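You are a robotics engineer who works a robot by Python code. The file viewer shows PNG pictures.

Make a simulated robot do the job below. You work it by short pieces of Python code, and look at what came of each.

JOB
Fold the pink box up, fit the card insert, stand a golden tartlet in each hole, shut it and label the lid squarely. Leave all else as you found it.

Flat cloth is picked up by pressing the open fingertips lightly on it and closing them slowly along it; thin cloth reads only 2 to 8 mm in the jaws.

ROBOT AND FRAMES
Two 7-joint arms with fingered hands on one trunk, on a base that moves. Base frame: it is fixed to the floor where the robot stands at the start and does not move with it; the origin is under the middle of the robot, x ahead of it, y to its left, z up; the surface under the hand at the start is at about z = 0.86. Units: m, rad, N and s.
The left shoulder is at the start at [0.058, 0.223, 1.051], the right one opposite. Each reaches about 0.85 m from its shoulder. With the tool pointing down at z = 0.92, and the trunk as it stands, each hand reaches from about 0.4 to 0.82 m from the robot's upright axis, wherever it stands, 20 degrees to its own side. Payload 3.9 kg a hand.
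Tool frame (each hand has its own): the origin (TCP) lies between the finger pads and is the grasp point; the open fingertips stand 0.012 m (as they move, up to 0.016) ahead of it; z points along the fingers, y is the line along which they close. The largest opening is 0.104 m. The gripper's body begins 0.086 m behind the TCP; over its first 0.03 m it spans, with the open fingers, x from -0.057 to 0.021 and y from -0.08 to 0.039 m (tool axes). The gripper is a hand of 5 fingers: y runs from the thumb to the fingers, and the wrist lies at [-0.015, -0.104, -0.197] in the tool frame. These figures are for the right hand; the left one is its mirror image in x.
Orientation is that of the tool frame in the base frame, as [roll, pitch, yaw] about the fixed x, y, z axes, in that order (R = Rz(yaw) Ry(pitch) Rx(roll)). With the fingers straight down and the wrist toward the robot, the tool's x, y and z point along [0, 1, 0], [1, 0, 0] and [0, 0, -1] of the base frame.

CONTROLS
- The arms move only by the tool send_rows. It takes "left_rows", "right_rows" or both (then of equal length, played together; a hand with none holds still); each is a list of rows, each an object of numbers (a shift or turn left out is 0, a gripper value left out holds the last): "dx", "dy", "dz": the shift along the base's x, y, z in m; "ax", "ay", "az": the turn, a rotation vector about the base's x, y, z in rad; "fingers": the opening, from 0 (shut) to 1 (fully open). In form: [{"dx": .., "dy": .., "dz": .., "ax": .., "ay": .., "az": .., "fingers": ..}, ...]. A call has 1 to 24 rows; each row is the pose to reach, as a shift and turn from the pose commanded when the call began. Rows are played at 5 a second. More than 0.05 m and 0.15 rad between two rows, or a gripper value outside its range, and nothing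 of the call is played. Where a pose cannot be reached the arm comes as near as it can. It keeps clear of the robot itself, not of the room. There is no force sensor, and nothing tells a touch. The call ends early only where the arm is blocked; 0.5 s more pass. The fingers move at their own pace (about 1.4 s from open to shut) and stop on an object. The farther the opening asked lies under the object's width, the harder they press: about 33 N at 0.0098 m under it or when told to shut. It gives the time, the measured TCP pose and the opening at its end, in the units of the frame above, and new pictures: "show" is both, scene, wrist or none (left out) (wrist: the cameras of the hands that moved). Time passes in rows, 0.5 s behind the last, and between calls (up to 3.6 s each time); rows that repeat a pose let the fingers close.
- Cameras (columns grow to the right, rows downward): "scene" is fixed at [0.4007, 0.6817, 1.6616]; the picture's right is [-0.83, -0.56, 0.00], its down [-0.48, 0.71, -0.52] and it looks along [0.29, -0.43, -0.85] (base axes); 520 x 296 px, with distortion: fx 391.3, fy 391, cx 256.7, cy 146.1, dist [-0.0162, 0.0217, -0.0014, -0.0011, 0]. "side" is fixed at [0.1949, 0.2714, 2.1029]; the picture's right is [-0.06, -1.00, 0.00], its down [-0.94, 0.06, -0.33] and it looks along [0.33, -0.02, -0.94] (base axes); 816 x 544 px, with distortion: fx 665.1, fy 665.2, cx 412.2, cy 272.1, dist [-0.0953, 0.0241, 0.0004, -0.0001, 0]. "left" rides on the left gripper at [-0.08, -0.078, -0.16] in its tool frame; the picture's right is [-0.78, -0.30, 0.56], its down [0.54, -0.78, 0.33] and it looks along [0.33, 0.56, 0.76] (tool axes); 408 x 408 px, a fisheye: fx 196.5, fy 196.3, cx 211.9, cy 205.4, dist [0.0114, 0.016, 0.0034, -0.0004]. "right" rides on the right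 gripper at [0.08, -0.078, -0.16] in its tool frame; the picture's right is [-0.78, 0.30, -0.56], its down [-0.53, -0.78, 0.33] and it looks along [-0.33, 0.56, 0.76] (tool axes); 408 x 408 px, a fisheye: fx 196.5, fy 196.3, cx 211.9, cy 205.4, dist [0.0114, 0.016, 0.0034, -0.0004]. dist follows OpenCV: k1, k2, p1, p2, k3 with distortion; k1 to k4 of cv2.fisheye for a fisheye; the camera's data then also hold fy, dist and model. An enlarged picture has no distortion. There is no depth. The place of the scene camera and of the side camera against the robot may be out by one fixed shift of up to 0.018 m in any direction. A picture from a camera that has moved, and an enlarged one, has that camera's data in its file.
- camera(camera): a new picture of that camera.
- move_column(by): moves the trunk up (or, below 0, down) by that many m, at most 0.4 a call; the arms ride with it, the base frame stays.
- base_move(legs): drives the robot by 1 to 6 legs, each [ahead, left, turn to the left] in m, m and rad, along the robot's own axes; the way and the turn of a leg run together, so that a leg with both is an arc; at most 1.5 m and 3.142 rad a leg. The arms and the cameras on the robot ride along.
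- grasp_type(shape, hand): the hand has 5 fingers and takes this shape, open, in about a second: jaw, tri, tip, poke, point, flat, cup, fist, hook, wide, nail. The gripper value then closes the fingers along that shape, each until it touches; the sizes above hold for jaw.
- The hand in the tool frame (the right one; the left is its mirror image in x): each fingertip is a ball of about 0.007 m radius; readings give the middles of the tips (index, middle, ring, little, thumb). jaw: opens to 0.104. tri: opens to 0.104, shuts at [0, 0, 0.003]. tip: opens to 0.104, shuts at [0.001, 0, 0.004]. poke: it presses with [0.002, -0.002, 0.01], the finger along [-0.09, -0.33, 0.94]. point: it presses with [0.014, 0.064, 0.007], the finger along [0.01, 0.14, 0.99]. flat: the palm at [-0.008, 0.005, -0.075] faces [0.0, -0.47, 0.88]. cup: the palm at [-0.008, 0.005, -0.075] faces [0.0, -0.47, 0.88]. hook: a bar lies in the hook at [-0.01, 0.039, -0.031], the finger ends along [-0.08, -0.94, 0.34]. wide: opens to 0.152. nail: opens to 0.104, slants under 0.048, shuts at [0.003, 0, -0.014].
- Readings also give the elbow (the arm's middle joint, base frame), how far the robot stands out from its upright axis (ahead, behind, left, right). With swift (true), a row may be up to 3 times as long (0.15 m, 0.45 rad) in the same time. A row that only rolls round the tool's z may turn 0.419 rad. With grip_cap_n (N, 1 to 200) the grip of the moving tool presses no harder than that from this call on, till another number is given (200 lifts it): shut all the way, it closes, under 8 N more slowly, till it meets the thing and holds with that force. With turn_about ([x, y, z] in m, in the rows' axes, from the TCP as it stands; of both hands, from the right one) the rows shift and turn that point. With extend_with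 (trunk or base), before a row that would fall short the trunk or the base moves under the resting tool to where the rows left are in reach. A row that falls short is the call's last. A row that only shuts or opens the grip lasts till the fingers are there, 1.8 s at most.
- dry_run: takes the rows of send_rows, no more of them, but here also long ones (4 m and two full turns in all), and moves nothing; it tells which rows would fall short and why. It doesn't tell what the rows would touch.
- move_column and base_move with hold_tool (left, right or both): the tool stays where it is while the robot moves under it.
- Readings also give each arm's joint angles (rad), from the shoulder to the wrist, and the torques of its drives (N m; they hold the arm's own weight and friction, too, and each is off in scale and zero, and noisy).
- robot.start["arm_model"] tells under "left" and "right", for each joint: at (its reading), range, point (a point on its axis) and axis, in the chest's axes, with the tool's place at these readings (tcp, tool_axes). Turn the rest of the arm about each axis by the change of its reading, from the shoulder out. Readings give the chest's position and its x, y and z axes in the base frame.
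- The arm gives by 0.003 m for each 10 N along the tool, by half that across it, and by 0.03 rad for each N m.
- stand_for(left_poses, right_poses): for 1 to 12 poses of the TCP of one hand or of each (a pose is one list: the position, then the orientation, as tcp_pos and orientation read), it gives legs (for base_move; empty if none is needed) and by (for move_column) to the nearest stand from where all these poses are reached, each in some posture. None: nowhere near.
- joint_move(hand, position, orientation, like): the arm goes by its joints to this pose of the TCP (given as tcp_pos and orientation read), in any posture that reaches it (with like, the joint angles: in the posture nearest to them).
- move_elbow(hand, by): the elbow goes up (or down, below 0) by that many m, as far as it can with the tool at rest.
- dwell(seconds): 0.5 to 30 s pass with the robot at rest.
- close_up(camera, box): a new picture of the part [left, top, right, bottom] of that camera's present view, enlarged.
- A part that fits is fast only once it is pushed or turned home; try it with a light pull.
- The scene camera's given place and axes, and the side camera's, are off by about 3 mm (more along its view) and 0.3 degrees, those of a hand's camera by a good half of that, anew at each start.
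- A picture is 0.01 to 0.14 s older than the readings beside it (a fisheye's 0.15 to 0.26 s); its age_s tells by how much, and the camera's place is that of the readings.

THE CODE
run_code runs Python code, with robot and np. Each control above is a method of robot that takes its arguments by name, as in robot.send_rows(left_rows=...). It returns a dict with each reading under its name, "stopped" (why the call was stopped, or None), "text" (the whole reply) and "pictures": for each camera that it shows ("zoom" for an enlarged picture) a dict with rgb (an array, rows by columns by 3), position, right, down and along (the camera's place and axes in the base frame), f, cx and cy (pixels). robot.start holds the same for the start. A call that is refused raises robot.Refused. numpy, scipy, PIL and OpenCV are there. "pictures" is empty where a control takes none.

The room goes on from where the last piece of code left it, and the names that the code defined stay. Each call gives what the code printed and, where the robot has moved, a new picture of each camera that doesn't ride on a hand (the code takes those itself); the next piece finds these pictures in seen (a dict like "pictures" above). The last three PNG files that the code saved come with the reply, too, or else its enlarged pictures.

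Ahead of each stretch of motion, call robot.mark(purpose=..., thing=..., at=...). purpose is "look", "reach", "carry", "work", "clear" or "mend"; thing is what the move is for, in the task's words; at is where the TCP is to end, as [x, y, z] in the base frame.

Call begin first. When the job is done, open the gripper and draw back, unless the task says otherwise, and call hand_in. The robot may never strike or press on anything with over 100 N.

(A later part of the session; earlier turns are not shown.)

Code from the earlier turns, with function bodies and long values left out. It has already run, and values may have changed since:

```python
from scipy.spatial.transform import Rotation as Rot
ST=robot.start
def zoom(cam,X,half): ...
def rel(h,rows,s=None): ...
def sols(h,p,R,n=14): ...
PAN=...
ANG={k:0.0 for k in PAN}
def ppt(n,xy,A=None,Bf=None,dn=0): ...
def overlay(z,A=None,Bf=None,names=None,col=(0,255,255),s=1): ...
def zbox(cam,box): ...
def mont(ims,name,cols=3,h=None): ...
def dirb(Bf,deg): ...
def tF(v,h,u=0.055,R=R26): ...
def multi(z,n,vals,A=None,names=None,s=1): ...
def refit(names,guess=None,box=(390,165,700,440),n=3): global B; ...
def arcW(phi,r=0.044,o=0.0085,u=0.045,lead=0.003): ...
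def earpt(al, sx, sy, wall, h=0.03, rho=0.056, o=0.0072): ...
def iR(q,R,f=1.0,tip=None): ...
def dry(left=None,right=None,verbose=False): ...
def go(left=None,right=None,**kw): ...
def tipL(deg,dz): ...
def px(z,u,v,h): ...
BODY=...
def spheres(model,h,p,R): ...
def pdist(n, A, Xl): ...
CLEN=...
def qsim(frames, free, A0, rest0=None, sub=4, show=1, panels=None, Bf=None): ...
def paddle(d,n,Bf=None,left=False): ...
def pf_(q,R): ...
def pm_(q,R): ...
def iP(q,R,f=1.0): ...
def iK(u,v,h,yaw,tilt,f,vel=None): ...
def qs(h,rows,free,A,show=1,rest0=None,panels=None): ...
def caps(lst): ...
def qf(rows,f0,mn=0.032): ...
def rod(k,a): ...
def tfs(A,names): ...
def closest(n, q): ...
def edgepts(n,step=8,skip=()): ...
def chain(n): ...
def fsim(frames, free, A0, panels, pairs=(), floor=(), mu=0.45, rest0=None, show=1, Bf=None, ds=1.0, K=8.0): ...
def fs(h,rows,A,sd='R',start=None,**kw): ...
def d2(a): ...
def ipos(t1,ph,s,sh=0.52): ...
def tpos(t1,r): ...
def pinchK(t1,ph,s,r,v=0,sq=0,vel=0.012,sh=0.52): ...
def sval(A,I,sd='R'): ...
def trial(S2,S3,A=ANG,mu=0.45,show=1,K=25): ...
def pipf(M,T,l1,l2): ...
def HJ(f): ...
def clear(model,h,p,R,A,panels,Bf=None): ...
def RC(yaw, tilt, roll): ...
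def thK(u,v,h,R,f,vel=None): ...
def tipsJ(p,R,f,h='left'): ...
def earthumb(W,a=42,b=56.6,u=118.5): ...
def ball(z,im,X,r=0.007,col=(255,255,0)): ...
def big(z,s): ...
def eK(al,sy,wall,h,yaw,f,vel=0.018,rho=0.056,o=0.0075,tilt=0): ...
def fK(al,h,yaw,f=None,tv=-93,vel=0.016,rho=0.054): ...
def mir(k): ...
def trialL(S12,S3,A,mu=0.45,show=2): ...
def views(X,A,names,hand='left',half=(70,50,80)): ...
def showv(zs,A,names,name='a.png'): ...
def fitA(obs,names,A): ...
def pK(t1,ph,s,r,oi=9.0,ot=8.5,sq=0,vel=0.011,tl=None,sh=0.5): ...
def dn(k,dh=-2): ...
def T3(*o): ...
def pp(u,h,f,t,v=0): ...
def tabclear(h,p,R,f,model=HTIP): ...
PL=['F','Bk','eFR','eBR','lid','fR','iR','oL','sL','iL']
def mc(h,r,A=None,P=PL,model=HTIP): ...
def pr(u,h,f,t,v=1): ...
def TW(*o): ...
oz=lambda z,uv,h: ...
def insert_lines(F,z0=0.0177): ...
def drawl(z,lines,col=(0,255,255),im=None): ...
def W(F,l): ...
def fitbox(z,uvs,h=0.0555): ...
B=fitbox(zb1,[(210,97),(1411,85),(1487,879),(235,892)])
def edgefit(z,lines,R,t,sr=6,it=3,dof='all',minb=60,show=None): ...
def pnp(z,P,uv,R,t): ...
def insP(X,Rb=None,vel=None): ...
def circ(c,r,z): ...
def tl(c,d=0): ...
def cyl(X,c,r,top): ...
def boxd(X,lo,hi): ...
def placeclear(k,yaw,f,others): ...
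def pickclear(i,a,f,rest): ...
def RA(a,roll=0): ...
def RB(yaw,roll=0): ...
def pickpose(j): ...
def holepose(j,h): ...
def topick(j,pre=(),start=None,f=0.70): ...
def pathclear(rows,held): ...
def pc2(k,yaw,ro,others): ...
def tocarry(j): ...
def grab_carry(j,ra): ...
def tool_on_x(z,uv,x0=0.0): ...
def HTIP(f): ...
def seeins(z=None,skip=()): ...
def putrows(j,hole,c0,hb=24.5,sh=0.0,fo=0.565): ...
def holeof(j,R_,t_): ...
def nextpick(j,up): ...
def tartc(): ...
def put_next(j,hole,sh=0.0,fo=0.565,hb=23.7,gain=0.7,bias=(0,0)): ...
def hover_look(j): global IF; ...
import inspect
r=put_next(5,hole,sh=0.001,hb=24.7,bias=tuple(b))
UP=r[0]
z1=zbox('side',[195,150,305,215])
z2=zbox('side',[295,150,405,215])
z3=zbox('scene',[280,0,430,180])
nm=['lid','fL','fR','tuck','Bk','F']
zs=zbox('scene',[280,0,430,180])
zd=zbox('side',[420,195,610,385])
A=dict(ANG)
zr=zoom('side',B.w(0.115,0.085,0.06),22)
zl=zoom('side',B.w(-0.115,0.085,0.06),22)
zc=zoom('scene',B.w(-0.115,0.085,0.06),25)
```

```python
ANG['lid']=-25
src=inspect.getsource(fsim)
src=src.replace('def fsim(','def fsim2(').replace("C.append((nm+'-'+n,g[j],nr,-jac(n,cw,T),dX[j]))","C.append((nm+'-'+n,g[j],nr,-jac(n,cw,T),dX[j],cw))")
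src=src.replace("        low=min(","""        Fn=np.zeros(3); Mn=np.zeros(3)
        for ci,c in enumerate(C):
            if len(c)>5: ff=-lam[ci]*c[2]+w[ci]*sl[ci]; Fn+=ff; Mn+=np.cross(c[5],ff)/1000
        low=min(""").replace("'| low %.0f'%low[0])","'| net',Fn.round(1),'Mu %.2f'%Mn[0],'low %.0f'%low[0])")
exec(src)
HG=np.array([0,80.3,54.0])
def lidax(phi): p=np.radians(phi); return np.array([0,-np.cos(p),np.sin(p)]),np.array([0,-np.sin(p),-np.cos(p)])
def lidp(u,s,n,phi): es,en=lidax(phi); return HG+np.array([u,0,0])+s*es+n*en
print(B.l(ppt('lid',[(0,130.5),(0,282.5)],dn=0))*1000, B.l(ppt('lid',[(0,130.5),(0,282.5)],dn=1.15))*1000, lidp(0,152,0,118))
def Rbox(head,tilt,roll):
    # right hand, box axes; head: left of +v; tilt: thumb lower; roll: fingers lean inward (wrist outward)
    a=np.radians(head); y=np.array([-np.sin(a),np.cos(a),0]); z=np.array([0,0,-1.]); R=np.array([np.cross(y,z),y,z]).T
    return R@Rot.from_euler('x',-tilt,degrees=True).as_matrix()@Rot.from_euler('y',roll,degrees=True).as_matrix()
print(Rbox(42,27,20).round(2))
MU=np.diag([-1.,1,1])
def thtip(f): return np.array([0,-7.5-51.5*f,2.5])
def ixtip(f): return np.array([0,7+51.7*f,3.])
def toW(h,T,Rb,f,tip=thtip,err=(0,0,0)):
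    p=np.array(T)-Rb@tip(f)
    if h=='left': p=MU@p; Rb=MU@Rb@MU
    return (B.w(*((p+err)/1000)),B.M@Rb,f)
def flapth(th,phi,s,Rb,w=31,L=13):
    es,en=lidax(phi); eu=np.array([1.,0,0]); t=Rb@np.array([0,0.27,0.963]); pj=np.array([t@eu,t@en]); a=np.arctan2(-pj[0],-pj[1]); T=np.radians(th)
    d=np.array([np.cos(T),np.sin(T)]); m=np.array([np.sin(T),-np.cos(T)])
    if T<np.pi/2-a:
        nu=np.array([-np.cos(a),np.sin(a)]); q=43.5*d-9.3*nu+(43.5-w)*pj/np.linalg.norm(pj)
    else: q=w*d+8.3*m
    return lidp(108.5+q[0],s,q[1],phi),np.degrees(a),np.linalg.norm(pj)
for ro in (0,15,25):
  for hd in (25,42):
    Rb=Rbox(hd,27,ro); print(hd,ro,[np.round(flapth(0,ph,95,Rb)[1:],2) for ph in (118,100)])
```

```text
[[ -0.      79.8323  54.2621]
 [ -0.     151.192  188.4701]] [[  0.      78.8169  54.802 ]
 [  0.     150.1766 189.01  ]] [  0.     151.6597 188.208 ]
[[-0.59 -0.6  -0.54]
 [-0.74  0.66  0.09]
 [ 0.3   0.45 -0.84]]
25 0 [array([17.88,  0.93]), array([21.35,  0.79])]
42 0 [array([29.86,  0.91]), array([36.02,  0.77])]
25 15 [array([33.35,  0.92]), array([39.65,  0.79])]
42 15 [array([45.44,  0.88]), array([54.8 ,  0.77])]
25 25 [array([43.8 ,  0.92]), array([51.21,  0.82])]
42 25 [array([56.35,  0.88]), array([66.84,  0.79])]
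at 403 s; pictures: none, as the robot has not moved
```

```python
def parts(h,r,A,panels,skip_tip=0.012):
    n,x,rad=spheres(HTIP(r[2]),h,r[0],r[1]); X=B.l(x)*1000-[0,0,1.15]; rad=rad*1000; T=tfs(A,panels); out={}
    zt=(x-r[0])@r[1][:,2]
    for pn in panels:
        Rr,t=T[pn]; d,c=closest(pn,(X-t)@Rr); g=d-rad-1.15
        for j,k in enumerate(n):
            kk=k+('_tip' if k in('thumb','index') and zt[j]>-0.002 else '')
            if kk not in out or g[j]<out[kk][0]: out[kk]=(round(float(g[j]),1),pn)
    return out
def Aof(phi,th,tk=0): return {**ANG,'lid':93-phi,'fR':th,'fL':th,'tuck':tk}
def cap(phi,th,s,Rb,w=30,gap=0):
    T=flapth(th,phi,s,Rb,w)[0]; es,en=lidax(phi); n0=(T-HG)@en; d=(n0+7.45+gap)/(-Rb[:,1]@en); f=(d-14.5)/103.2
    I=T+Rb@(ixtip(f)-thtip(f)); return T,f,(I[0],(I-HG)@es)
PN=['lid','fR','tuck','sR','oR','Bk']
for phi,s in[(112,95),(90,100),(60,108),(28,115)]:
    print('phi',phi)
    for hd,ti,ro in[(42,12,0),(42,12,15),(42,27,0),(42,27,15),(35,20,10),(35,20,25),(50,20,10),(35,35,15)]:
        Rb=Rbox(hd,ti,ro); T,f,ix=cap(phi,100,s,Rb)
        if not 0<f<1: print(hd,ti,ro,'f',f); continue
        o=parts('right',toW('right',T,Rb,f),Aof(phi,100),PN); print(hd,ti,ro,'f %.2f'%f,np.round(ix),{k:v[0] for k,v in o.items() if v[0]<25})
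```

```text
phi 112
42 12 0 f 0.48 [ 69. 125.] {'palm': 19.6, 'index': -8.2, 'index_tip': 0.3, 'curl': -8.3, 'thumb': 2.6, 'thumb_tip': 0.1}
42 12 15 f 0.48 [ 69. 125.] {'palm': 10.7, 'index': -8.6, 'index_tip': 0.2, 'curl': -8.4, 'thumb': 3.6, 'thumb_tip': 0.1}
42 27 0 f 0.70 [ 60. 153.] {'index': -7.1, 'index_tip': 0.4, 'curl': 0.5, 'thumb': 2.4, 'thumb_tip': 0.1}
42 27 15 f 0.70 [ 60. 153.] {'index': -8.2, 'index_tip': 0.3, 'curl': -6.0, 'thumb': 3.3, 'thumb_tip': 0.1}
35 20 10 f 0.50 [ 76. 134.] {'index': -8.4, 'index_tip': 0.3, 'curl': -4.2, 'thumb': 3.5, 'thumb_tip': 0.1}
35 20 25 f 0.50 [ 76. 134.] {'index': -8.9, 'index_tip': 0.2, 'curl': -7.6, 'thumb': 4.4, 'thumb_tip': 0.1}
50 20 10 f 0.72 [ 47. 143.] {'palm': 16.6, 'index': -7.8, 'index_tip': 0.3, 'curl': -9.1, 'thumb': 2.5, 'thumb_tip': 0.1}
35 35 15 f 0.77 [ 67. 169.] {'index': -7.0, 'index_tip': 0.3, 'curl': 3.6, 'thumb': 3.2, 'thumb_tip': 0.1}
phi 90
42 12 0 f 0.37 [ 77. 111.] {'palm': -6.6, 'index': -9.5, 'index_tip': 0.1, 'curl': -8.3, 'thumb': 3.0, 'thumb_tip': 0.1}
42 12 15 f 0.37 [ 77. 111.] {'palm': -7.4, 'index': -4.9, 'index_tip': 0.0, 'curl': -7.7, 'thumb': 4.0, 'thumb_tip': 0.1}
42 27 0 f 0.42 [ 77. 126.] {'palm': 14.9, 'index': -8.5, 'index_tip': 0.2, 'curl': -9.2, 'thumb': 3.7, 'thumb_tip': 0.1}
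42 27 15 f 0.42 [ 77. 126.] {'palm': 13.1, 'index': -9.3, 'index_tip': 0.1, 'curl': -7.8, 'thumb': 4.6, 'thumb_tip': 0.1}
35 20 10 f 0.34 [ 84. 117.] {'palm': 6.2, 'index': -9.7, 'index_tip': 0.1, 'curl': -7.0, 'thumb': 4.0, 'thumb_tip': 0.1}
35 20 25 f 0.34 [ 84. 117.] {'palm': 13.1, 'index': 0.4, 'index_tip': 0.0, 'curl': 0.5, 'thumb': 5.0, 'thumb_tip': 0.1}
50 20 10 f 0.48 [ 65. 121.] {'palm': -0.9, 'index': -9.6, 'index_tip': 0.1, 'curl': -8.4, 'thumb': 3.8, 'thumb_tip': 0.1}
35 35 15 f 0.41 [ 84. 132.] {'index': -9.1, 'index_tip': 0.2, 'curl': -1.5, 'thumb': 4.7, 'thumb_tip': 0.1}
phi 60
42 12 0 f 0.37 [77. 98.] {'palm': 5.8, 'index': 5.5, 'index_tip': -0.2, 'curl': 0.5, 'thumb': 0.8, 'thumb_tip': 0.2}
42 12 15 f 0.37 [77. 98.] {'palm': 24.0, 'index': 7.0, 'index_tip': -0.3, 'curl': 6.7, 'thumb': 3.5, 'thumb_tip': 0.2}
42 27 0 f 0.32 [ 83. 111.] {'palm': 0.7, 'index': 4.1, 'index_tip': -0.1, 'curl': -2.8, 'thumb': 3.8, 'thumb_tip': 0.2}
42 27 15 f 0.32 [ 83. 111.] {'palm': 18.6, 'index': 5.5, 'index_tip': -0.2, 'curl': 3.7, 'thumb': 4.8, 'thumb_tip': 0.2}
35 20 10 f 0.30 [ 87. 103.] {'palm': 14.1, 'index': 6.0, 'index_tip': -0.2, 'curl': 2.9, 'thumb': 3.8, 'thumb_tip': 0.2}
35 20 25 f 0.30 [ 86. 104.] {'index': 7.1, 'index_tip': -0.2, 'curl': 8.3, 'thumb': 4.8, 'thumb_tip': 0.2}
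50 20 10 f 0.40 [ 71. 107.] {'palm': 15.6, 'index': 2.7, 'index_tip': -0.2, 'curl': 3.6, 'thumb': 3.9, 'thumb_tip': 0.2}
35 35 15 f 0.29 [ 90. 115.] {'palm': 19.8, 'index': 4.5, 'index_tip': -0.1, 'curl': 6.5, 'thumb': 5.0, 'thumb_tip': 0.2}
phi 28
42 12 0 f 0.57 [63. 75.] {'index': 4.1, 'index_tip': -0.5, 'curl': 14.0, 'thumb': -1.1, 'thumb_tip': 0.2}
42 12 15 f 0.57 [63. 75.] {'index': 4.5, 'index_tip': -0.5, 'curl': 13.8, 'thumb': 1.8, 'thumb_tip': 0.2}
42 27 0 f 0.38 [79. 95.] {'index': 3.9, 'index_tip': -0.4, 'curl': 9.8, 'thumb': 2.9, 'thumb_tip': 0.2}
42 27 15 f 0.38 [79. 95.] {'index': 4.3, 'index_tip': -0.4, 'curl': 11.0, 'thumb': 4.0, 'thumb_tip': 0.2}
35 20 10 f 0.42 [80. 85.] {'index': 4.4, 'index_tip': -0.4, 'curl': 11.6, 'thumb': 2.6, 'thumb_tip': 0.2}
35 20 25 f 0.42 [80. 85.] {'index': 4.5, 'index_tip': -0.4, 'curl': 11.6, 'thumb': 3.7, 'thumb_tip': 0.2}
50 20 10 f 0.50 [64. 90.] {'index': 4.3, 'index_tip': -0.4, 'curl': 13.2, 'thumb': 2.8, 'thumb_tip': 0.2}
35 35 15 f 0.31 [ 89. 100.] {'index': 8.5, 'index_tip': -0.3, 'curl': 11.8, 'thumb': 4.4, 'thumb_tip': 0.2}
at 403 s; pictures: none, as the robot has not moved
```

```python
for phi,s in[(112,95),(100,97),(85,100),(60,108),(28,115)]:
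    print('phi',phi)
    for hd,ti,ro in[(25,0,30),(25,0,45),(25,15,35),(25,15,50),(35,5,35),(35,5,50),(35,20,35),(35,20,50),(30,10,42)]:
        Rb=Rbox(hd,ti,ro); T,f,ix=cap(phi,100,s,Rb)
        if not 0<f<1: print(hd,ti,ro,'f',f); continue
        r=toW('right',T,Rb,f); o=parts('right',r,Aof(phi,100),PN); wr=r[0]+r[1]@[-0.015,-0.104,-0.197]
        print(hd,ti,ro,'f %.2f'%f,np.round(ix),{k:v[0] for k,v in o.items() if v[0]<25 and 'tip' not in k},'wrist',wr.round(2),np.linalg.norm(wr-[0.03,-0.11,1.05]).round(2))
```

```text
phi 112
25 0 30 f 0.30 [ 92. 110.] {'palm': 13.1, 'index': -1.7, 'curl': 2.4, 'thumb': 4.5} wrist [ 0.53 -0.19  1.18] 0.52
25 0 45 f 0.30 [ 92. 110.] {'index': 3.2, 'curl': 9.2, 'thumb': 5.5} wrist [ 0.55 -0.23  1.14] 0.54
25 15 35 f 0.38 [ 89. 125.] {'index': -5.0, 'curl': 3.4, 'thumb': 5.1} wrist [ 0.51 -0.22  1.14] 0.5
25 15 50 f 0.38 [ 89. 125.] {'index': 0.7, 'curl': 9.7, 'thumb': 5.9} wrist [ 0.53 -0.25  1.11] 0.52
35 5 35 f 0.37 [ 81. 115.] {'palm': 10.1, 'index': -4.8, 'curl': -2.7, 'thumb': 4.9} wrist [ 0.55 -0.21  1.16] 0.55
35 5 50 f 0.37 [ 81. 115.] {'palm': 22.5, 'index': 1.6, 'curl': 3.7, 'thumb': 5.6} wrist [ 0.58 -0.24  1.12] 0.57
35 20 35 f 0.50 [ 76. 134.] {'index': -8.4, 'curl': -5.3, 'thumb': 4.9} wrist [ 0.53 -0.23  1.13] 0.52
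35 20 50 f 0.50 [ 76. 134.] {'index': -0.5, 'curl': 1.3, 'thumb': 5.5} wrist [ 0.56 -0.25  1.1 ] 0.55
30 10 42 f 0.37 [ 85. 120.] {'palm': 24.8, 'index': 0.4, 'curl': 3.4, 'thumb': 5.5} wrist [ 0.54 -0.23  1.14] 0.53
phi 100
25 0 30 f 0.28 [ 93. 103.] {'palm': 11.8, 'index': 4.1, 'curl': 5.4, 'thumb': 4.5} wrist [ 0.51 -0.19  1.18] 0.5
25 0 45 f 0.28 [ 93. 103.] {'index': 5.2, 'curl': 11.5, 'thumb': 5.5} wrist [ 0.52 -0.23  1.15] 0.52
25 15 35 f 0.32 [ 92. 116.] {'index': 2.0, 'curl': 7.5, 'thumb': 5.3} wrist [ 0.48 -0.22  1.14] 0.47
25 15 50 f 0.32 [ 92. 116.] {'index': 3.4, 'curl': 12.9, 'thumb': 6.1} wrist [ 0.5  -0.25  1.11] 0.5
35 5 35 f 0.33 [ 83. 108.] {'palm': 11.4, 'index': 3.8, 'curl': 1.6, 'thumb': 5.0} wrist [ 0.53 -0.21  1.16] 0.52
35 5 50 f 0.33 [ 83. 108.] {'index': 5.3, 'curl': 7.1, 'thumb': 5.7} wrist [ 0.55 -0.24  1.12] 0.55
35 20 35 f 0.39 [ 81. 122.] {'palm': 21.4, 'index': -0.9, 'curl': 1.0, 'thumb': 5.4} wrist [ 0.51 -0.23  1.13] 0.5
35 20 50 f 0.39 [ 81. 123.] {'index': 1.6, 'curl': 6.5, 'thumb': 5.9} wrist [ 0.54 -0.25  1.1 ] 0.53
30 10 42 f 0.32 [ 88. 112.] {'index': 3.7, 'curl': 7.2, 'thumb': 5.6} wrist [ 0.52 -0.23  1.14] 0.51
phi 85
25 0 30 f 0.27 [93. 96.] {'palm': 22.0, 'index': 6.4, 'curl': 8.0, 'thumb': 4.3} wrist [ 0.48 -0.19  1.18] 0.48
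25 0 45 f 0.27 [93. 96.] {'index': 7.2, 'curl': 13.3, 'thumb': 5.3} wrist [ 0.5  -0.23  1.14] 0.49
25 15 35 f 0.28 [ 94. 107.] {'index': 4.7, 'curl': 10.7, 'thumb': 5.3} wrist [ 0.45 -0.22  1.14] 0.45
25 15 50 f 0.28 [ 94. 107.] {'index': 5.7, 'curl': 15.1, 'thumb': 6.1} wrist [ 0.48 -0.25  1.1 ] 0.47
35 5 35 f 0.31 [ 84. 100.] {'palm': 23.3, 'index': 6.2, 'curl': 5.8, 'thumb': 4.9} wrist [ 0.51 -0.21  1.16] 0.5
35 5 50 f 0.31 [ 84. 100.] {'index': 7.3, 'curl': 10.2, 'thumb': 5.7} wrist [ 0.53 -0.24  1.12] 0.52
35 20 35 f 0.33 [ 85. 113.] {'palm': 24.0, 'index': 4.2, 'curl': 6.2, 'thumb': 5.6} wrist [ 0.48 -0.23  1.13] 0.47
35 20 50 f 0.33 [ 85. 113.] {'index': 5.7, 'curl': 10.3, 'thumb': 6.2} wrist [ 0.51 -0.25  1.09] 0.5
30 10 42 f 0.29 [ 89. 104.] {'index': 6.0, 'curl': 10.2, 'thumb': 5.6} wrist [ 0.49 -0.23  1.13] 0.48
phi 60
25 0 30 f 0.33 [91. 85.] {'index': 8.9, 'curl': 12.1, 'thumb': 3.5} wrist [ 0.45 -0.19  1.16] 0.44
25 0 45 f 0.33 [90. 86.] {'index': 9.1, 'curl': 14.6, 'thumb': 4.7} wrist [ 0.46 -0.22  1.12] 0.45
25 15 35 f 0.28 [93. 98.] {'index': 7.9, 'curl': 13.7, 'thumb': 4.9} wrist [ 0.41 -0.21  1.12] 0.4
25 15 50 f 0.28 [93. 99.] {'index': 8.2, 'curl': 16.6, 'thumb': 5.9} wrist [ 0.44 -0.24  1.08] 0.43
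35 5 35 f 0.36 [82. 91.] {'index': 8.9, 'curl': 10.9, 'thumb': 4.3} wrist [ 0.47 -0.21  1.14] 0.46
35 5 50 f 0.36 [82. 91.] {'index': 9.2, 'curl': 11.8, 'thumb': 5.2} wrist [ 0.49 -0.24  1.1 ] 0.48
35 20 35 f 0.30 [ 86. 104.] {'index': 7.7, 'curl': 11.0, 'thumb': 5.4} wrist [ 0.43 -0.23  1.11] 0.43
35 20 50 f 0.30 [ 86. 104.] {'index': 8.4, 'curl': 13.2, 'thumb': 6.1} wrist [ 0.46 -0.25  1.07] 0.46
30 10 42 f 0.31 [88. 95.] {'index': 8.7, 'curl': 13.1, 'thumb': 5.2} wrist [ 0.45 -0.23  1.11] 0.44
phi 28
25 0 30 f 0.73 [73. 43.] {'index': 4.4, 'curl': 10.5, 'thumb': 1.4} wrist [ 0.43 -0.18  1.11] 0.41
25 0 45 f 0.73 [73. 43.] {'index': 4.0, 'curl': 7.5, 'thumb': 2.6} wrist [ 0.44 -0.21  1.07] 0.43
25 15 35 f 0.44 [87. 76.] {'index': 4.5, 'curl': 13.3, 'thumb': 3.8} wrist [ 0.39 -0.21  1.07] 0.37
25 15 50 f 0.44 [87. 76.] {'index': 4.1, 'curl': 13.3, 'thumb': 4.8} wrist [ 0.41 -0.24  1.03] 0.4
35 5 35 f 0.67 [63. 58.] {'index': 4.5, 'curl': 9.7, 'thumb': 2.2} wrist [ 0.44 -0.2   1.09] 0.43
35 5 50 f 0.67 [63. 58.] {'index': 4.1, 'curl': 4.5, 'thumb': 3.2} wrist [ 0.47 -0.23  1.05] 0.45
35 20 35 f 0.42 [80. 85.] {'index': 4.5, 'curl': 11.1, 'thumb': 4.4} wrist [ 0.4  -0.22  1.06] 0.39
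35 20 50 f 0.42 [80. 85.] {'index': 4.3, 'curl': 9.5, 'thumb': 5.2} wrist [ 0.43 -0.25  1.02] 0.43
30 10 42 f 0.53 [77. 68.] {'index': 4.4, 'curl': 9.5, 'thumb': 3.7} wrist [ 0.43 -0.22  1.06] 0.41
at 403 s; pictures: none, as the robot has not moved
```

```python
def lerp(a,b,t): return np.array(a,float)+(np.array(b,float)-np.array(a,float))*t
O0=(5,12,22); O1=(30,5,45); O2=(34,24,35)
def foldkeys(phi0=118,phi1=110,the=100,w=31):
    K=[]
    for th in [0,12,25,38,51,64,76,88,the]:
        t=th/the; Rb=Rbox(*lerp(O0,O1,np.clip((th-8)/(the-8),0,1))); phi=phi0+(phi1-phi0)*t
        T,a,pj=flapth(th,phi,95,Rb,w); fe=cap(phi1,the,95,Rbox(*O1),w,gap=1)[1]
        K.append((T,Rb,fe+0.0,th,phi,a))
    return K
def closekeys(phis,phi1=110,the=100,w=31,phe=28):
    K=[]
    for phi in phis:
        t=(phi1-phi)/(phi1-phe); Rb=Rbox(*lerp(O1,O2,t)); T,f,ix=cap(phi,the,95+20*t,Rb,w); K.append((T,Rb,f,the,phi,ix))
    return K
FK=foldkeys(); CK=closekeys([102,94,86,78,70,62,54,46,39,33,28])
for k in FK+CK: print(k[0].round(1),'f %.2f'%k[2],k[3],round(k[4]),np.round(k[5]),{a:v[0] for a,v in parts('right',toW('right',*k[:3]),Aof(k[4],k[3]),PN).items() if v[0]<15})
def frs(K,eR=(0,0,0),eL=(0,0,0)): return [[(HTIP(k[2]),'right',*toW('right',*k[:3],err=eR)[:2]),(HTIP(k[2]),'left',*toW('left',*k[:3],err=eL)[:2])] for k in K]
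pre=[(FK[0][0]+[14,0,0],*FK[0][1:])]
import time; t0=time.time()
o,rs=fsim2(frs(pre+FK+CK),['lid','fR','fL'],ANG,['lid','fR','fL','tuck'],pairs=[('fR','sR'),('fL','sL'),('fR','iR'),('fL','iL')],mu=0.45); print(time.time()-t0)
```

```text
[154.4 138.5 130.6] f 0.36 0 118 28.0 {'thumb': -1.5, 'thumb_tip': 3.3}
[152.8 129.2 135.7] f 0.36 12 117 30.0 {'thumb': -1.6, 'thumb_tip': 3.3}
[148.  119.4 140.6] f 0.36 25 116 37.0 {'thumb': -1.8, 'thumb_tip': 3.0}
[141.  110.1 144.9] f 0.36 38 115 43.0 {'thumb': -2.0, 'thumb_tip': 1.3}
[134.5 101.6 148.5] f 0.36 51 114 50.0 {'thumb': -0.6, 'thumb_tip': -0.1}
[129.5  94.9 150.9] f 0.36 64 113 57.0 {'index': 11.6, 'index_tip': 10.4, 'thumb': 1.8, 'thumb_tip': 0.2}
[124.1  89.7 152.6] f 0.36 76 112 64.0 {'index': 7.2, 'index_tip': 6.0, 'thumb': 3.5, 'thumb_tip': 0.2}
[117.9  85.6 153.7] f 0.36 88 111 70.0 {'index': 5.0, 'index_tip': 3.0, 'curl': 12.4, 'thumb': 4.7, 'thumb_tip': 0.2}
[111.3  82.7 154.2] f 0.36 100 110 77.0 {'index': 3.8, 'index_tip': 1.0, 'curl': 5.2, 'thumb': 5.4, 'thumb_tip': 0.1}
[111.3  69.2 155.5] f 0.33 100 102 [ 87. 111.] {'index': 3.9, 'index_tip': -0.0, 'curl': 6.7, 'thumb': 5.6, 'thumb_tip': 0.1}
[111.3  55.3 154.9] f 0.32 100 94 [ 87. 108.] {'index': 4.9, 'index_tip': -0.1, 'curl': 7.9, 'thumb': 5.6, 'thumb_tip': 0.1}
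[111.3  41.4 152.4] f 0.31 100 86 [ 87. 106.] {'index': 5.8, 'index_tip': -0.1, 'curl': 8.9, 'thumb': 5.6, 'thumb_tip': 0.1}
[111.3  27.7 147.9] f 0.30 100 78 [ 88. 104.] {'index': 6.6, 'index_tip': -0.2, 'curl': 9.9, 'thumb': 5.5, 'thumb_tip': 0.1}
[111.3  14.4 141.5] f 0.31 100 70 [ 87. 102.] {'index': 7.3, 'index_tip': -0.2, 'curl': 10.7, 'thumb': 5.5, 'thumb_tip': 0.2}
[111.3   2.  133.2] f 0.31 100 62 [ 87. 100.] {'index': 7.9, 'index_tip': -0.3, 'curl': 11.4, 'thumb': 5.4, 'thumb_tip': 0.2}
[111.3  -9.4 123.1] f 0.32 100 54 [87. 98.] {'index': 8.4, 'index_tip': -0.3, 'curl': 11.9, 'thumb': 5.3, 'thumb_tip': 0.2}
[111.3 -19.5 111.4] f 0.34 100 46 [86. 95.] {'index': 8.8, 'index_tip': -0.3, 'curl': 12.2, 'thumb': 5.1, 'thumb_tip': 0.2}
[111.3 -27.1  99.8] f 0.35 100 39 [85. 93.] {'index': 9.1, 'index_tip': -0.4, 'curl': 12.1, 'thumb': 5.0, 'thumb_tip': 0.2}
[111.3 -32.5  89.2] f 0.37 100 33 [84. 91.] {'index': 4.4, 'index_tip': -0.4, 'curl': 11.9, 'thumb': 4.9, 'thumb_tip': 0.2}
[111.3 -36.2  79.8] f 0.39 100 28 [83. 88.] {'index': 4.4, 'index_tip': -0.4, 'curl': 11.6, 'thumb': 4.7, 'thumb_tip': 0.2}
0 lid -25 fR 8 fL 0 |  | net [0. 0. 0.] Mu 0.00 low 124
1 lid -25 fR 8 fL -0 | l:thumb-fL 23.7 | net [24.8  0.  -0. ] Mu -0.00 low 124
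2 lid -11 fR 8 fL -14 | l:thumb-fL 6.5 | net [ 6.8 -0.   1.9] Mu 0.22 low 129
3 lid -0 fR 8 fL -26 | l:thumb-fL 3.9 | net [ 4.2 -0.3  0.3] Mu 0.08 low 134
4 lid 2 fR 8 fL -8 | l:thumb-fL 0.5 | net [ 0.4 -0.3  0.1] Mu 0.06 low 138
5 lid 6 fR 8 fL -7 | l:thumb-fL 0.4 | net [ 0.3 -0.4  0.1] Mu 0.07 low 141
6 lid 8 fR 8 fL -7 | l:thumb-fL 0.4 | net [ 0.1 -0.4  0.1] Mu 0.08 low 144
7 lid 9 fR 8 fL -7 | l:thumb-fL 0.4 | net [ 0.2 -0.4  0. ] Mu 0.07 low 146
8 lid 9 fR 8 fL -7 | l:thumb-fL 0.4 | net [ 0.1 -0.4 -0. ] Mu 0.07 low 147
9 lid 10 fR 8 fL -8 | l:thumb-fL 0.5 | net [ 0.1 -0.5 -0. ] Mu 0.08 low 147
10 lid 17 fR 8 fL -8 | l:thumb-fL 0.7 | net [-0.1 -0.7  0.1] Mu 0.13 low 148
11 lid 24 fR 8 fL -7 | l:thumb-fL 0.9 | net [-0.1 -0.9  0.1] Mu 0.15 low 148
12 lid 31 fR 8 fL -6 | l:thumb-fL 1.0 | net [-0.1 -1.1 -0.1] Mu 0.17 low 145
13 lid 38 fR 8 fL -6 | l:thumb-fL 1.2 | net [-0.1 -1.3 -0.2] Mu 0.18 low 141
14 lid 45 fR 7 fL -5 | l:thumb-fL 1.3 fR-sR 0.5 | net [-0.1 -1.4 -0.4] Mu 0.20 low 135
15 lid 52 fR 5 fL -4 | l:thumb-fL 1.7 fR-sR 2.0 | net [-0.1 -1.7 -0.8] Mu 0.21 low 126
16 lid 60 fR 1 fL -5 | l:thumb-fL 1.9 fR-sR 3.0 | net [-0.2 -1.7 -1.1] Mu 0.22 low 116
17 lid 67 fR -3 fL -6 | r:thumb-fR 0.2 l:thumb-fL 1.9 fR-sR 3.5 fL-sL 0.6 | net [-0.2 -1.8 -1.5] Mu 0.22 low 104
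18 lid 74 fR -6 fL -9 | r:thumb-fR 0.4 l:thumb-fL 1.9 fR-sR 4.8 fL-sL 2.5 | net [-0.2 -1.8 -1.9] Mu 0.22 low 93
19 lid 80 fR -8 fL -11 | r:thumb-fR 0.6 l:thumb-fL 2.0 fR-sR 6.1 fL-sL 4.2 | net [-0.3 -1.7 -2.2] Mu 0.22 low 82
20 lid 85 fR -10 fL -12 | r:thumb-fR 0.8 l:thumb-fL 2.0 fR-sR 7.4 fL-sL 5.8 | net [-0.3 -1.7 -2.5] Mu 0.21 low 73
4.9447548389434814
at 403 s; pictures: none, as the robot has not moved
```

```python
def flapax(th,phi):
    es,en=lidax(phi); T=np.radians(th); eu=np.array([1.,0,0]); return es,np.cos(T)*eu+np.sin(T)*en,np.sin(T)*eu-np.cos(T)*en
def flapgrip(th,phi,lead=0,gam=0,beta=26,s=118,w=29,back=0):
    es,d,m=flapax(th,phi); P=lidp(108.5,s,0,phi)+w*d
    es,dh,mh=flapax(th+lead,phi); b=np.radians(beta); g=np.radians(gam); z0=-(np.cos(b)*es+np.sin(b)*dh)
    z=np.cos(g)*z0-np.sin(g)*mh; y=np.cos(g)*mh+np.sin(g)*z0; Rb=np.array([np.cross(y,z),y,z]).T
    return P-back*z,Rb
pc=lambda f: np.array([0,-0.25,3.])
def gW(h,k,f,err=(0,0,0)): return toW(h,k[0],k[1],f,tip=pc,err=err)
SEQ=[(0,118,10,-8),(10,117,14,-4),(22,116,14,0),(35,114,12,5),(50,112,9,10),(65,109,6,15),(80,105,3,19),(92,100,0,22),(97,92,0,22),(97,80,0,22),(97,68,0,22),(97,56,0,22),(96,44,0,22),(93,36,0,22),(90,30,0,22)]
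PN=['lid','fR','tuck','sR','oR','Bk','F']
for q in SEQ:
    k=flapgrip(*q); r=gW('right',k,0.02); o=parts('right',r,Aof(q[1],q[0]),PN); wr=r[0]+r[1]@[-0.015,-0.104,-0.197]
    print(q,k[0].round(0),'z',k[1][:,2].round(2),'y',k[1][:,1].round(2),{a:v for a,v in o.items() if v[0]<15 and 'tip' not in a},'wr',(B.l(wr)*1000).round(0))
RR=[gW('right',flapgrip(*q),0.0) for q in SEQ]; LL=[gW('left',flapgrip(*q),0.0) for q in SEQ]
r0=gW('right',flapgrip(*SEQ[0],back=45),0.3); l0=gW('left',flapgrip(*SEQ[0],back=45),0.3)
print(dry(None,[r0]+RR,True)); print(dry([u[:3] for u in UP]+[l0]+LL,None,True))
```

```text
(0, 118, 10, -8) [138. 136. 158.] z [-0.4  -0.23 -0.89] y [ 0.23  0.91 -0.34] {'index': (3.8, 'fR'), 'curl': (10.0, 'fR'), 'thumb': (6.6, 'fR')} wr [207.  82. 366.]
(10, 117, 14, -4) [137. 129. 161.] z [-0.37 -0.19 -0.91] y [ 0.43  0.83 -0.35] {'index': (4.2, 'fR'), 'curl': (9.9, 'fR'), 'thumb': (6.3, 'fR')} wr [179.  74. 376.]
(22, 116, 14, 0) [135. 122. 165.] z [-0.35 -0.16 -0.92] y [ 0.59  0.73 -0.35] {'index': (5.0, 'fR'), 'curl': (9.8, 'fR'), 'thumb': (6.0, 'fR')} wr [156.  69. 383.]
(35, 114, 12, 5) [132. 113. 169.] z [-0.36 -0.13 -0.92] y [ 0.7   0.61 -0.36] {'index': (6.0, 'fR'), 'curl': (10.1, 'fR'), 'thumb': (5.5, 'fR')} wr [141.  63. 389.]
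(50, 112, 9, 10) [127. 104. 172.] z [-0.37 -0.07 -0.93] y [ 0.8   0.47 -0.36] {'index': (7.0, 'fR'), 'curl': (10.9, 'fR'), 'thumb': (4.8, 'fR')} wr [125.  56. 392.]
(65, 109, 6, 15) [121.  94. 174.] z [-0.38  0.02 -0.92] y [ 0.88  0.32 -0.36] {'index': (7.8, 'fR'), 'curl': (12.2, 'fR'), 'thumb': (3.9, 'fR')} wr [111.  43. 394.]
(80, 105, 3, 19) [114.  83. 175.] z [-0.37  0.14 -0.92] y [ 0.92  0.17 -0.35] {'index': (8.3, 'fR'), 'curl': (13.6, 'fR'), 'thumb': (3.0, 'fR')} wr [ 94.  23. 392.]
(92, 100, 0, 22) [107.  72. 175.] z [-0.36  0.27 -0.89] y [ 0.93  0.07 -0.35] {'index': (8.6, 'fR'), 'thumb': (2.2, 'fR')} wr [ 82.  -3. 387.]
(97, 92, 0, 22) [105.  56. 173.] z [-0.32  0.42 -0.85] y [ 0.94  0.04 -0.34] {'index': (8.6, 'fR'), 'thumb': (2.2, 'fR')} wr [ 70. -46. 372.]
(97, 80, 0, 22) [105.  31. 165.] z [-0.32  0.59 -0.74] y [ 0.94  0.11 -0.32] {'index': (8.6, 'fR'), 'thumb': (2.2, 'fR')} wr [  70. -109.  338.]
(97, 68, 0, 22) [105.   9. 153.] z [-0.32  0.73 -0.6 ] y [ 0.94  0.17 -0.29] {'index': (8.6, 'fR'), 'thumb': (2.2, 'fR')} wr [  70. -164.  293.]
(97, 56, 0, 22) [105. -10. 136.] z [-0.32  0.84 -0.44] y [ 0.94  0.23 -0.25] {'index': (8.6, 'fR'), 'thumb': (2.2, 'fR')} wr [  70. -208.  237.]
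(96, 44, 0, 22) [105. -25. 115.] z [-0.33  0.91 -0.26] y [ 0.94  0.29 -0.19] {'index': (8.6, 'fR'), 'thumb': (2.2, 'fR')} wr [  73. -241.  172.]
(93, 36, 0, 22) [107. -32. 100.] z [-0.35  0.92 -0.15] y [ 0.93  0.34 -0.1 ] {'index': (8.6, 'fR'), 'curl': (11.6, 'oR'), 'thumb': (2.2, 'fR')} wr [  80. -255.  125.]
(90, 30, 0, 22) [108. -36.  88.] z [-0.37  0.92 -0.06] y [ 0.93  0.37 -0.03] {'index': (8.6, 'fR'), 'curl': (4.3, 'oR'), 'thumb': (2.2, 'fR')} wr [  87. -261.   89.]
right hand would fall short: row 12, 13, 14, 15, 16 (row 12: joint 6, 7 at its end (1 is at the shoulder); short by 0.021 m and 0.192 rad; the last pose is in reach with the trunk moved by 0.05 m; with extend_with the robot looks for a place from which the rows are in reach)
right fingertips at the last pose, as now bent (base frame): [[0.447, -0.07, 0.946], [0.389, -0.061, 0.941], [0.379, -0.061, 0.926], [0.372, -0.062, 0.915], [0.43, -0.026, 0.947]]
False
left hand would fall short: row 14, 15, 16, 17, 18 (row 14: joint 1, 3, 7 at its end (1 is at the shoulder); short by 0.02 m and 0.192 rad; another posture of the arm reaches the last pose; with extend_with the robot looks for a place from which the rows are in reach)
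left fingertips at the last pose, as now bent (base frame): [[0.463, 0.201, 0.948], [0.392, 0.192, 0.944], [0.383, 0.193, 0.928], [0.378, 0.194, 0.918], [0.431, 0.133, 0.95]]
False
at 403 s; pictures: scene, side
```

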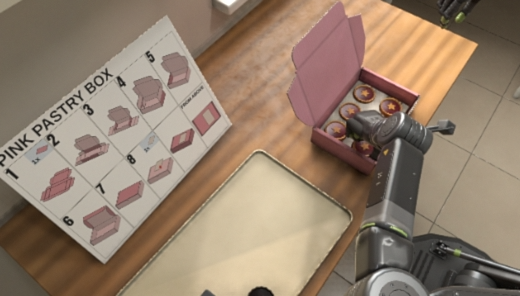

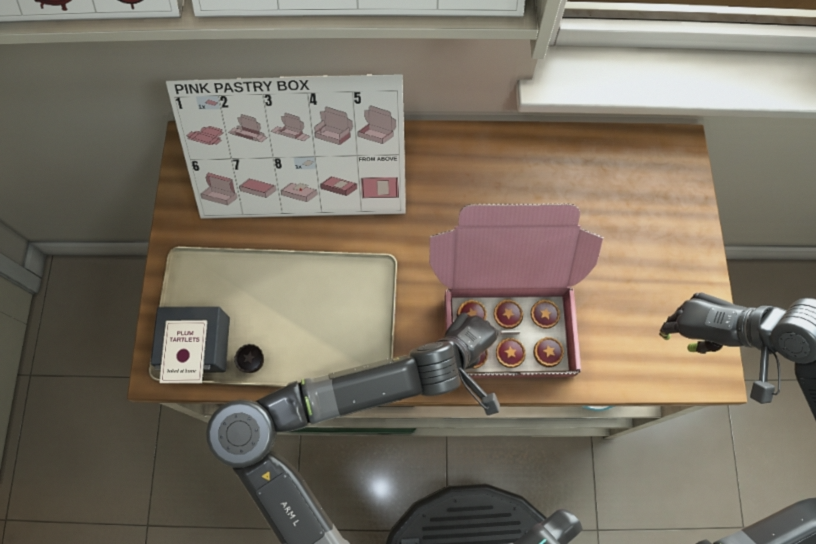

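```python
import types
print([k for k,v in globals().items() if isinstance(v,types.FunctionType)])
am=robot.start['arm_model']
for h in ('left','right'):
    print(h,am[h])
print({k:v for k,v in ST.items() if k not in('text','pictures')})
```

```text
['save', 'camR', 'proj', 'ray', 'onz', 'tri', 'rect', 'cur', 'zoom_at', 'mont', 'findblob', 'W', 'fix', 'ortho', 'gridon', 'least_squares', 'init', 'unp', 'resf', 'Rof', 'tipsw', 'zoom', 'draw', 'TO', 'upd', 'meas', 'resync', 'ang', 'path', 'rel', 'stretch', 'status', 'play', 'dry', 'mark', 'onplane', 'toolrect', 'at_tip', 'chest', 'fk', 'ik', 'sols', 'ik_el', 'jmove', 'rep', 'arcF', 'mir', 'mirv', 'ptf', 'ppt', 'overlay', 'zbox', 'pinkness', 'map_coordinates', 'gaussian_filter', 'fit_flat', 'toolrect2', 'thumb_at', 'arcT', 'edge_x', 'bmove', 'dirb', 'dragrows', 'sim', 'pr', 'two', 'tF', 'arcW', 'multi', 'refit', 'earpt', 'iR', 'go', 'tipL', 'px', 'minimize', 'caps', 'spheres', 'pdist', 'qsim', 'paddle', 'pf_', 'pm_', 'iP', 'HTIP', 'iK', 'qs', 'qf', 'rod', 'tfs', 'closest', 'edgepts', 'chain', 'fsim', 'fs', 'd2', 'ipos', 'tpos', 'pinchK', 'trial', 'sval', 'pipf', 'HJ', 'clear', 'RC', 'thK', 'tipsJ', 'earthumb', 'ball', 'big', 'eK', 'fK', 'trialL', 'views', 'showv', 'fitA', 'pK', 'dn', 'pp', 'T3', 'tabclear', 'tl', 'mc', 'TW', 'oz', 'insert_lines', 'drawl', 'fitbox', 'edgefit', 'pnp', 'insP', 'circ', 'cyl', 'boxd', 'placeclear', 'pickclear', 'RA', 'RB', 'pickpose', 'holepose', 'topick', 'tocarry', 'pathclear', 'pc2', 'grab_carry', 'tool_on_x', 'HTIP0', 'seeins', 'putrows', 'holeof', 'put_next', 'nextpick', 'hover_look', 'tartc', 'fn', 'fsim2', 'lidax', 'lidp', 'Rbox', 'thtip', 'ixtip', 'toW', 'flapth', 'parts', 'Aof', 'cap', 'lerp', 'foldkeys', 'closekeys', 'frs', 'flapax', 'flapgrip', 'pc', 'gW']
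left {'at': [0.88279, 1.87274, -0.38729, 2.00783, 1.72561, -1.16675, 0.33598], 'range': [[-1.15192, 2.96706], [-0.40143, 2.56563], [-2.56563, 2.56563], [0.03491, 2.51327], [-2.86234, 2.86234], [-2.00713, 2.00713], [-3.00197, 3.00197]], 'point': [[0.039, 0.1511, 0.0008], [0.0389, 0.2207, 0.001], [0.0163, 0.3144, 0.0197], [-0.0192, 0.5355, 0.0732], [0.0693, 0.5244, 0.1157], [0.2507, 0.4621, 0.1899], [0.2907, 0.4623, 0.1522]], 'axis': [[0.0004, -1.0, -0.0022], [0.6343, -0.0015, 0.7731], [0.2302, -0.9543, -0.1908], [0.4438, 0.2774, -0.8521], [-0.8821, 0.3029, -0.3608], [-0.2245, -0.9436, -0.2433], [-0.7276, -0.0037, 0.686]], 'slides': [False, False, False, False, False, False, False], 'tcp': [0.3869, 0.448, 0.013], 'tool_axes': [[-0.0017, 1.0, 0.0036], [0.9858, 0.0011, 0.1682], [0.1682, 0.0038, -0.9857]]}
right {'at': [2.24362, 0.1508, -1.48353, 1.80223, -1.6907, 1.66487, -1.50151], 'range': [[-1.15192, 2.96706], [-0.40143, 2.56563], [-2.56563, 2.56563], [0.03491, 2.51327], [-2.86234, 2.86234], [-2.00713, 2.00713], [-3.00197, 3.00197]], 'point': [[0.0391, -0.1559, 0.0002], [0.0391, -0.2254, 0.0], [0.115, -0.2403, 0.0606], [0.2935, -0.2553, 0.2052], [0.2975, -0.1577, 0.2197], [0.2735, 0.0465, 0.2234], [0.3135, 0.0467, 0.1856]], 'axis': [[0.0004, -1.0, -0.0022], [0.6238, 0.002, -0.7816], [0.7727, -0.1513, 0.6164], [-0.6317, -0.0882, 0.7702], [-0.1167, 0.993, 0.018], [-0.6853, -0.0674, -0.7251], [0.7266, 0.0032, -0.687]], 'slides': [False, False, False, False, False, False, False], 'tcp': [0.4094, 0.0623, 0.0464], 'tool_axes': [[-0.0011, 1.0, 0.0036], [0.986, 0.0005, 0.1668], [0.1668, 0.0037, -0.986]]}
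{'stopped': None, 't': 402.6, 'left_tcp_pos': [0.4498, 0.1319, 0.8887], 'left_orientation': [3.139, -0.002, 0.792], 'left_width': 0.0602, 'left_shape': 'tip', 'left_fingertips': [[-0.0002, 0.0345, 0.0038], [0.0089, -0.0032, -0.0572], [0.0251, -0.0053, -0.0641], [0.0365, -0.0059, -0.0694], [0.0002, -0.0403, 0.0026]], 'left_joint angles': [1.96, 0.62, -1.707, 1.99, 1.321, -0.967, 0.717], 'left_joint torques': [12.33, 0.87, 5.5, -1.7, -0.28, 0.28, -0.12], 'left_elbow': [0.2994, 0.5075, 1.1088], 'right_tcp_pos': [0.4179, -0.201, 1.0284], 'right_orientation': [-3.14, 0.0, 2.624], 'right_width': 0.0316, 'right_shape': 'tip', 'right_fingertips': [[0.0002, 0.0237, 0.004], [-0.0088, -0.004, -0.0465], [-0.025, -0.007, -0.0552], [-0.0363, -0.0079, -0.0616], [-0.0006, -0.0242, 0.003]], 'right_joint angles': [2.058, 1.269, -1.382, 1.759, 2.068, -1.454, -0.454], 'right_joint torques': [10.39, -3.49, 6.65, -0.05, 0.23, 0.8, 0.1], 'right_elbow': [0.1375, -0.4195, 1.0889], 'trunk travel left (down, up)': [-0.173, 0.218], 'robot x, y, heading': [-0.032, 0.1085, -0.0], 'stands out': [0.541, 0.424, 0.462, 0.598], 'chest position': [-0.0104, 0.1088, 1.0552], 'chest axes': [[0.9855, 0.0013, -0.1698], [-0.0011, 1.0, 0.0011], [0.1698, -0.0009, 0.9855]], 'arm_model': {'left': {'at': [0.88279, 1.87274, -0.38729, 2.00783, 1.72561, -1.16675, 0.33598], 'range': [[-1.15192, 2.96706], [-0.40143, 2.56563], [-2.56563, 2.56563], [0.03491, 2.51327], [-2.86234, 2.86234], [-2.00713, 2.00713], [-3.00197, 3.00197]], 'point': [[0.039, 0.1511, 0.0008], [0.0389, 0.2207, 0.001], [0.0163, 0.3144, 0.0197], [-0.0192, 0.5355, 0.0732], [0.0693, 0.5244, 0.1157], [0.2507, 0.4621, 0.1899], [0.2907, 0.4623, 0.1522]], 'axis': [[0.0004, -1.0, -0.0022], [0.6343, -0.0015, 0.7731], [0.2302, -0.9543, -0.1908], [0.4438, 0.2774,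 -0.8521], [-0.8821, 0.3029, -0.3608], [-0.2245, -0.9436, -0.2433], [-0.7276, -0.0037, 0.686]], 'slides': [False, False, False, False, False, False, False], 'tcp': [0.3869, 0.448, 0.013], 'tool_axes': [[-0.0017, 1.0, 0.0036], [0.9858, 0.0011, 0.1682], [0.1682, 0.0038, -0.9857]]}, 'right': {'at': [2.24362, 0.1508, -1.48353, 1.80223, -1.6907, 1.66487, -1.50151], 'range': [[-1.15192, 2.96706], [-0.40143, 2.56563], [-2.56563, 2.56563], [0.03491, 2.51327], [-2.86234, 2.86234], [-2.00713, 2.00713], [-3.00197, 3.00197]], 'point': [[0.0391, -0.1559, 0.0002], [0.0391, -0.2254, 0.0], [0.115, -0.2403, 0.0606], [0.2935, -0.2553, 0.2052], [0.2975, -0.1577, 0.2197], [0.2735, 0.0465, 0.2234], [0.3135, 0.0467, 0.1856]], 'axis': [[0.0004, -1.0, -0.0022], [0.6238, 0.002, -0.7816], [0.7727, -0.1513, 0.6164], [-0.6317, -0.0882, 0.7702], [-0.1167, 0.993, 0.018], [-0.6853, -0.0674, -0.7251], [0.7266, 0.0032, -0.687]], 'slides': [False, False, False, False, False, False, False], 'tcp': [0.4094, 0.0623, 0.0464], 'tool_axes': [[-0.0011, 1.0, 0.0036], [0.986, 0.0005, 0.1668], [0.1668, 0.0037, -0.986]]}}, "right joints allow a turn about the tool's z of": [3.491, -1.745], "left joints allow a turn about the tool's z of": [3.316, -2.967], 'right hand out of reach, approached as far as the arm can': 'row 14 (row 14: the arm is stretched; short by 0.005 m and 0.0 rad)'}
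at 403 s; pictures: none, as the robot has not moved
```

```python
import re
def mkseq(b0,b1,g1,phe=32):
    S=[(0,118,10,-8,b0),(10,117,14,-4,b0),(22,116,14,0,b0),(35,114,12,5,b0),(50,112,9,10,b0),(65,109,6,15,b0),(80,105,3,19,b0),(92,100,0,22,b0)]
    for th,phi in[(97,92),(97,80),(97,68),(97,56),(96,44),(93,37),(90,phe)]:
        t=np.clip((85-phi)/(85-phe),0,1); S.append((th,phi,0,22+(g1-22)*t,b0+(b1-b0)*t))
    return S
def dtxt(h,rows):
    t=robot.dry_run(**{h+'_rows':rel(h,rows)})['text']; return t.split('\n')[0][:200]
for b0,b1,g1 in[(26,10,22),(26,26,35),(26,10,35),(20,0,30),(20,0,40),(20,-10,30)]:
    S=mkseq(b0,b1,g1); print(b0,b1,g1)
    for h,pre in(('right',[]),('left',[u[:3] for u in UP])):
        rows=pre+[gW(h,flapgrip(*S[0],back=45),0.3)]+[gW(h,flapgrip(*q),0.0) for q in S]; print('  ',len(rows),dtxt(h,rows))
    o=parts('right',gW('right',flapgrip(*S[-1]),0.02),Aof(S[-1][1],S[-1][0]),PN); print('  ',{a:v for a,v in o.items() if v[0]<15 and 'tip' not in a})
for h in('right','left'):
    r=gW(h,flapgrip(*SEQ[-1]),0)
    for q,el in sols(h,r[0],r[1]): print(h,q.round(2),el.round(2))
```

```text
26 10 22
   16 right hand would fall short: row 12, 13, 14, 15, 16 (row 12: joint 6, 7 at its end (1 is at the shoulder); short by 0.018 m and 0.122 rad; the last pose is in reach with the trunk moved by 0.05 m; wit
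   18 left hand would fall short: row 14, 15, 16, 17, 18 (row 14: joint 1, 3, 7 at its end (1 is at the shoulder); short by 0.014 m and 0.087 rad; another posture of the arm reaches the last pose; with exte
   {'index': (8.6, 'fR'), 'thumb': (2.2, 'fR')}
26 26 35
   16 right hand would fall short: row 12, 13, 14, 15, 16 (row 12: joint 6, 7 at its end (1 is at the shoulder); short by 0.014 m and 0.14 rad; the last pose is in reach with the trunk moved by 0.05 m; with
   18 left hand would fall short: row 14, 15, 16, 17, 18 (row 14: joint 1, 3, 7 at its end (1 is at the shoulder); short by 0.02 m and 0.192 rad; another posture of the arm reaches the last pose; with exten
   {'index': (8.9, 'fR'), 'curl': (12.8, 'oR'), 'thumb': (-0.8, 'fR')}
26 10 35
   16 right hand would fall short: row 12, 13, 14, 15, 16 (row 12: joint 6, 7 at its end (1 is at the shoulder); short by 0.008 m and 0.035 rad; the last pose is in reach with the trunk moved by 0.05 m; wit
   18 left hand would fall short: row 14, 15, 16, 17, 18 (row 14: joint 1, 3, 7 at its end (1 is at the shoulder); short by 0.014 m and 0.087 rad; another posture of the arm reaches the last pose; with exte
   {'index': (8.9, 'fR'), 'thumb': (-0.8, 'fR')}
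20 0 30
   16 right hand would fall short: row 13, 14, 15, 16 (row 13: joint 6, 7 at its end (1 is at the shoulder); short by 0.027 m and 0.157 rad; the last pose is in reach with the trunk moved by 0.05 m; with ex
   18 left hand would fall short: row 15, 16, 17, 18 (row 15: joint 1, 3, 7 at its end (1 is at the shoulder); short by 0.024 m and 0.14 rad; another posture of the arm reaches the last pose; with extend_wi
   {'index': (8.9, 'fR'), 'thumb': (0.4, 'fR')}
20 0 40
   16 right hand would fall short: row 15, 16 (row 15: joint 4 at its end (1 is at the shoulder); short by 0.007 m and 0.052 rad; the last pose is in reach with the trunk moved by 0.05 m; with extend_with t
   18 left hand would fall short: row 15, 16, 17, 18 (row 15: joint 1, 3, 7 at its end (1 is at the shoulder); short by 0.024 m and 0.175 rad; another posture of the arm reaches the last pose; with extend_w
   {'index': (8.8, 'fR'), 'thumb': (-2.0, 'fR')}
20 -10 30
   16 right hand would fall short: row 13, 14 (row 13: joint 6, 7 at its end (1 is at the shoulder); short by 0.017 m and 0.07 rad; another posture of the arm reaches the last pose; with extend_with the rob
   18 left hand would fall short: row 15, 16, 17, 18 (row 15: joint 1, 7 at its end (1 is at the shoulder); short by 0.012 m and 0.052 rad; another posture of the arm reaches the last pose; with extend_with
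   {'index': (8.9, 'fR'), 'thumb': (0.4, 'fR')}
left [ 0.3  -0.02 -0.75  2.35  2.14  1.31 -0.98] [0.08 0.31 0.73]
left [ 0.23 -0.1  -0.7   2.35 -1.02 -1.21  2.1 ] [0.06 0.29 0.73]
left [ 2.3  -0.1  -2.44  2.35 -2.45  1.94  1.22] [0.31 0.29 1.21]
left [ 2.25 -0.04 -2.4   2.35  0.64 -1.99 -1.99] [0.32 0.3  1.2 ]
at 403 s; pictures: scene, side
```

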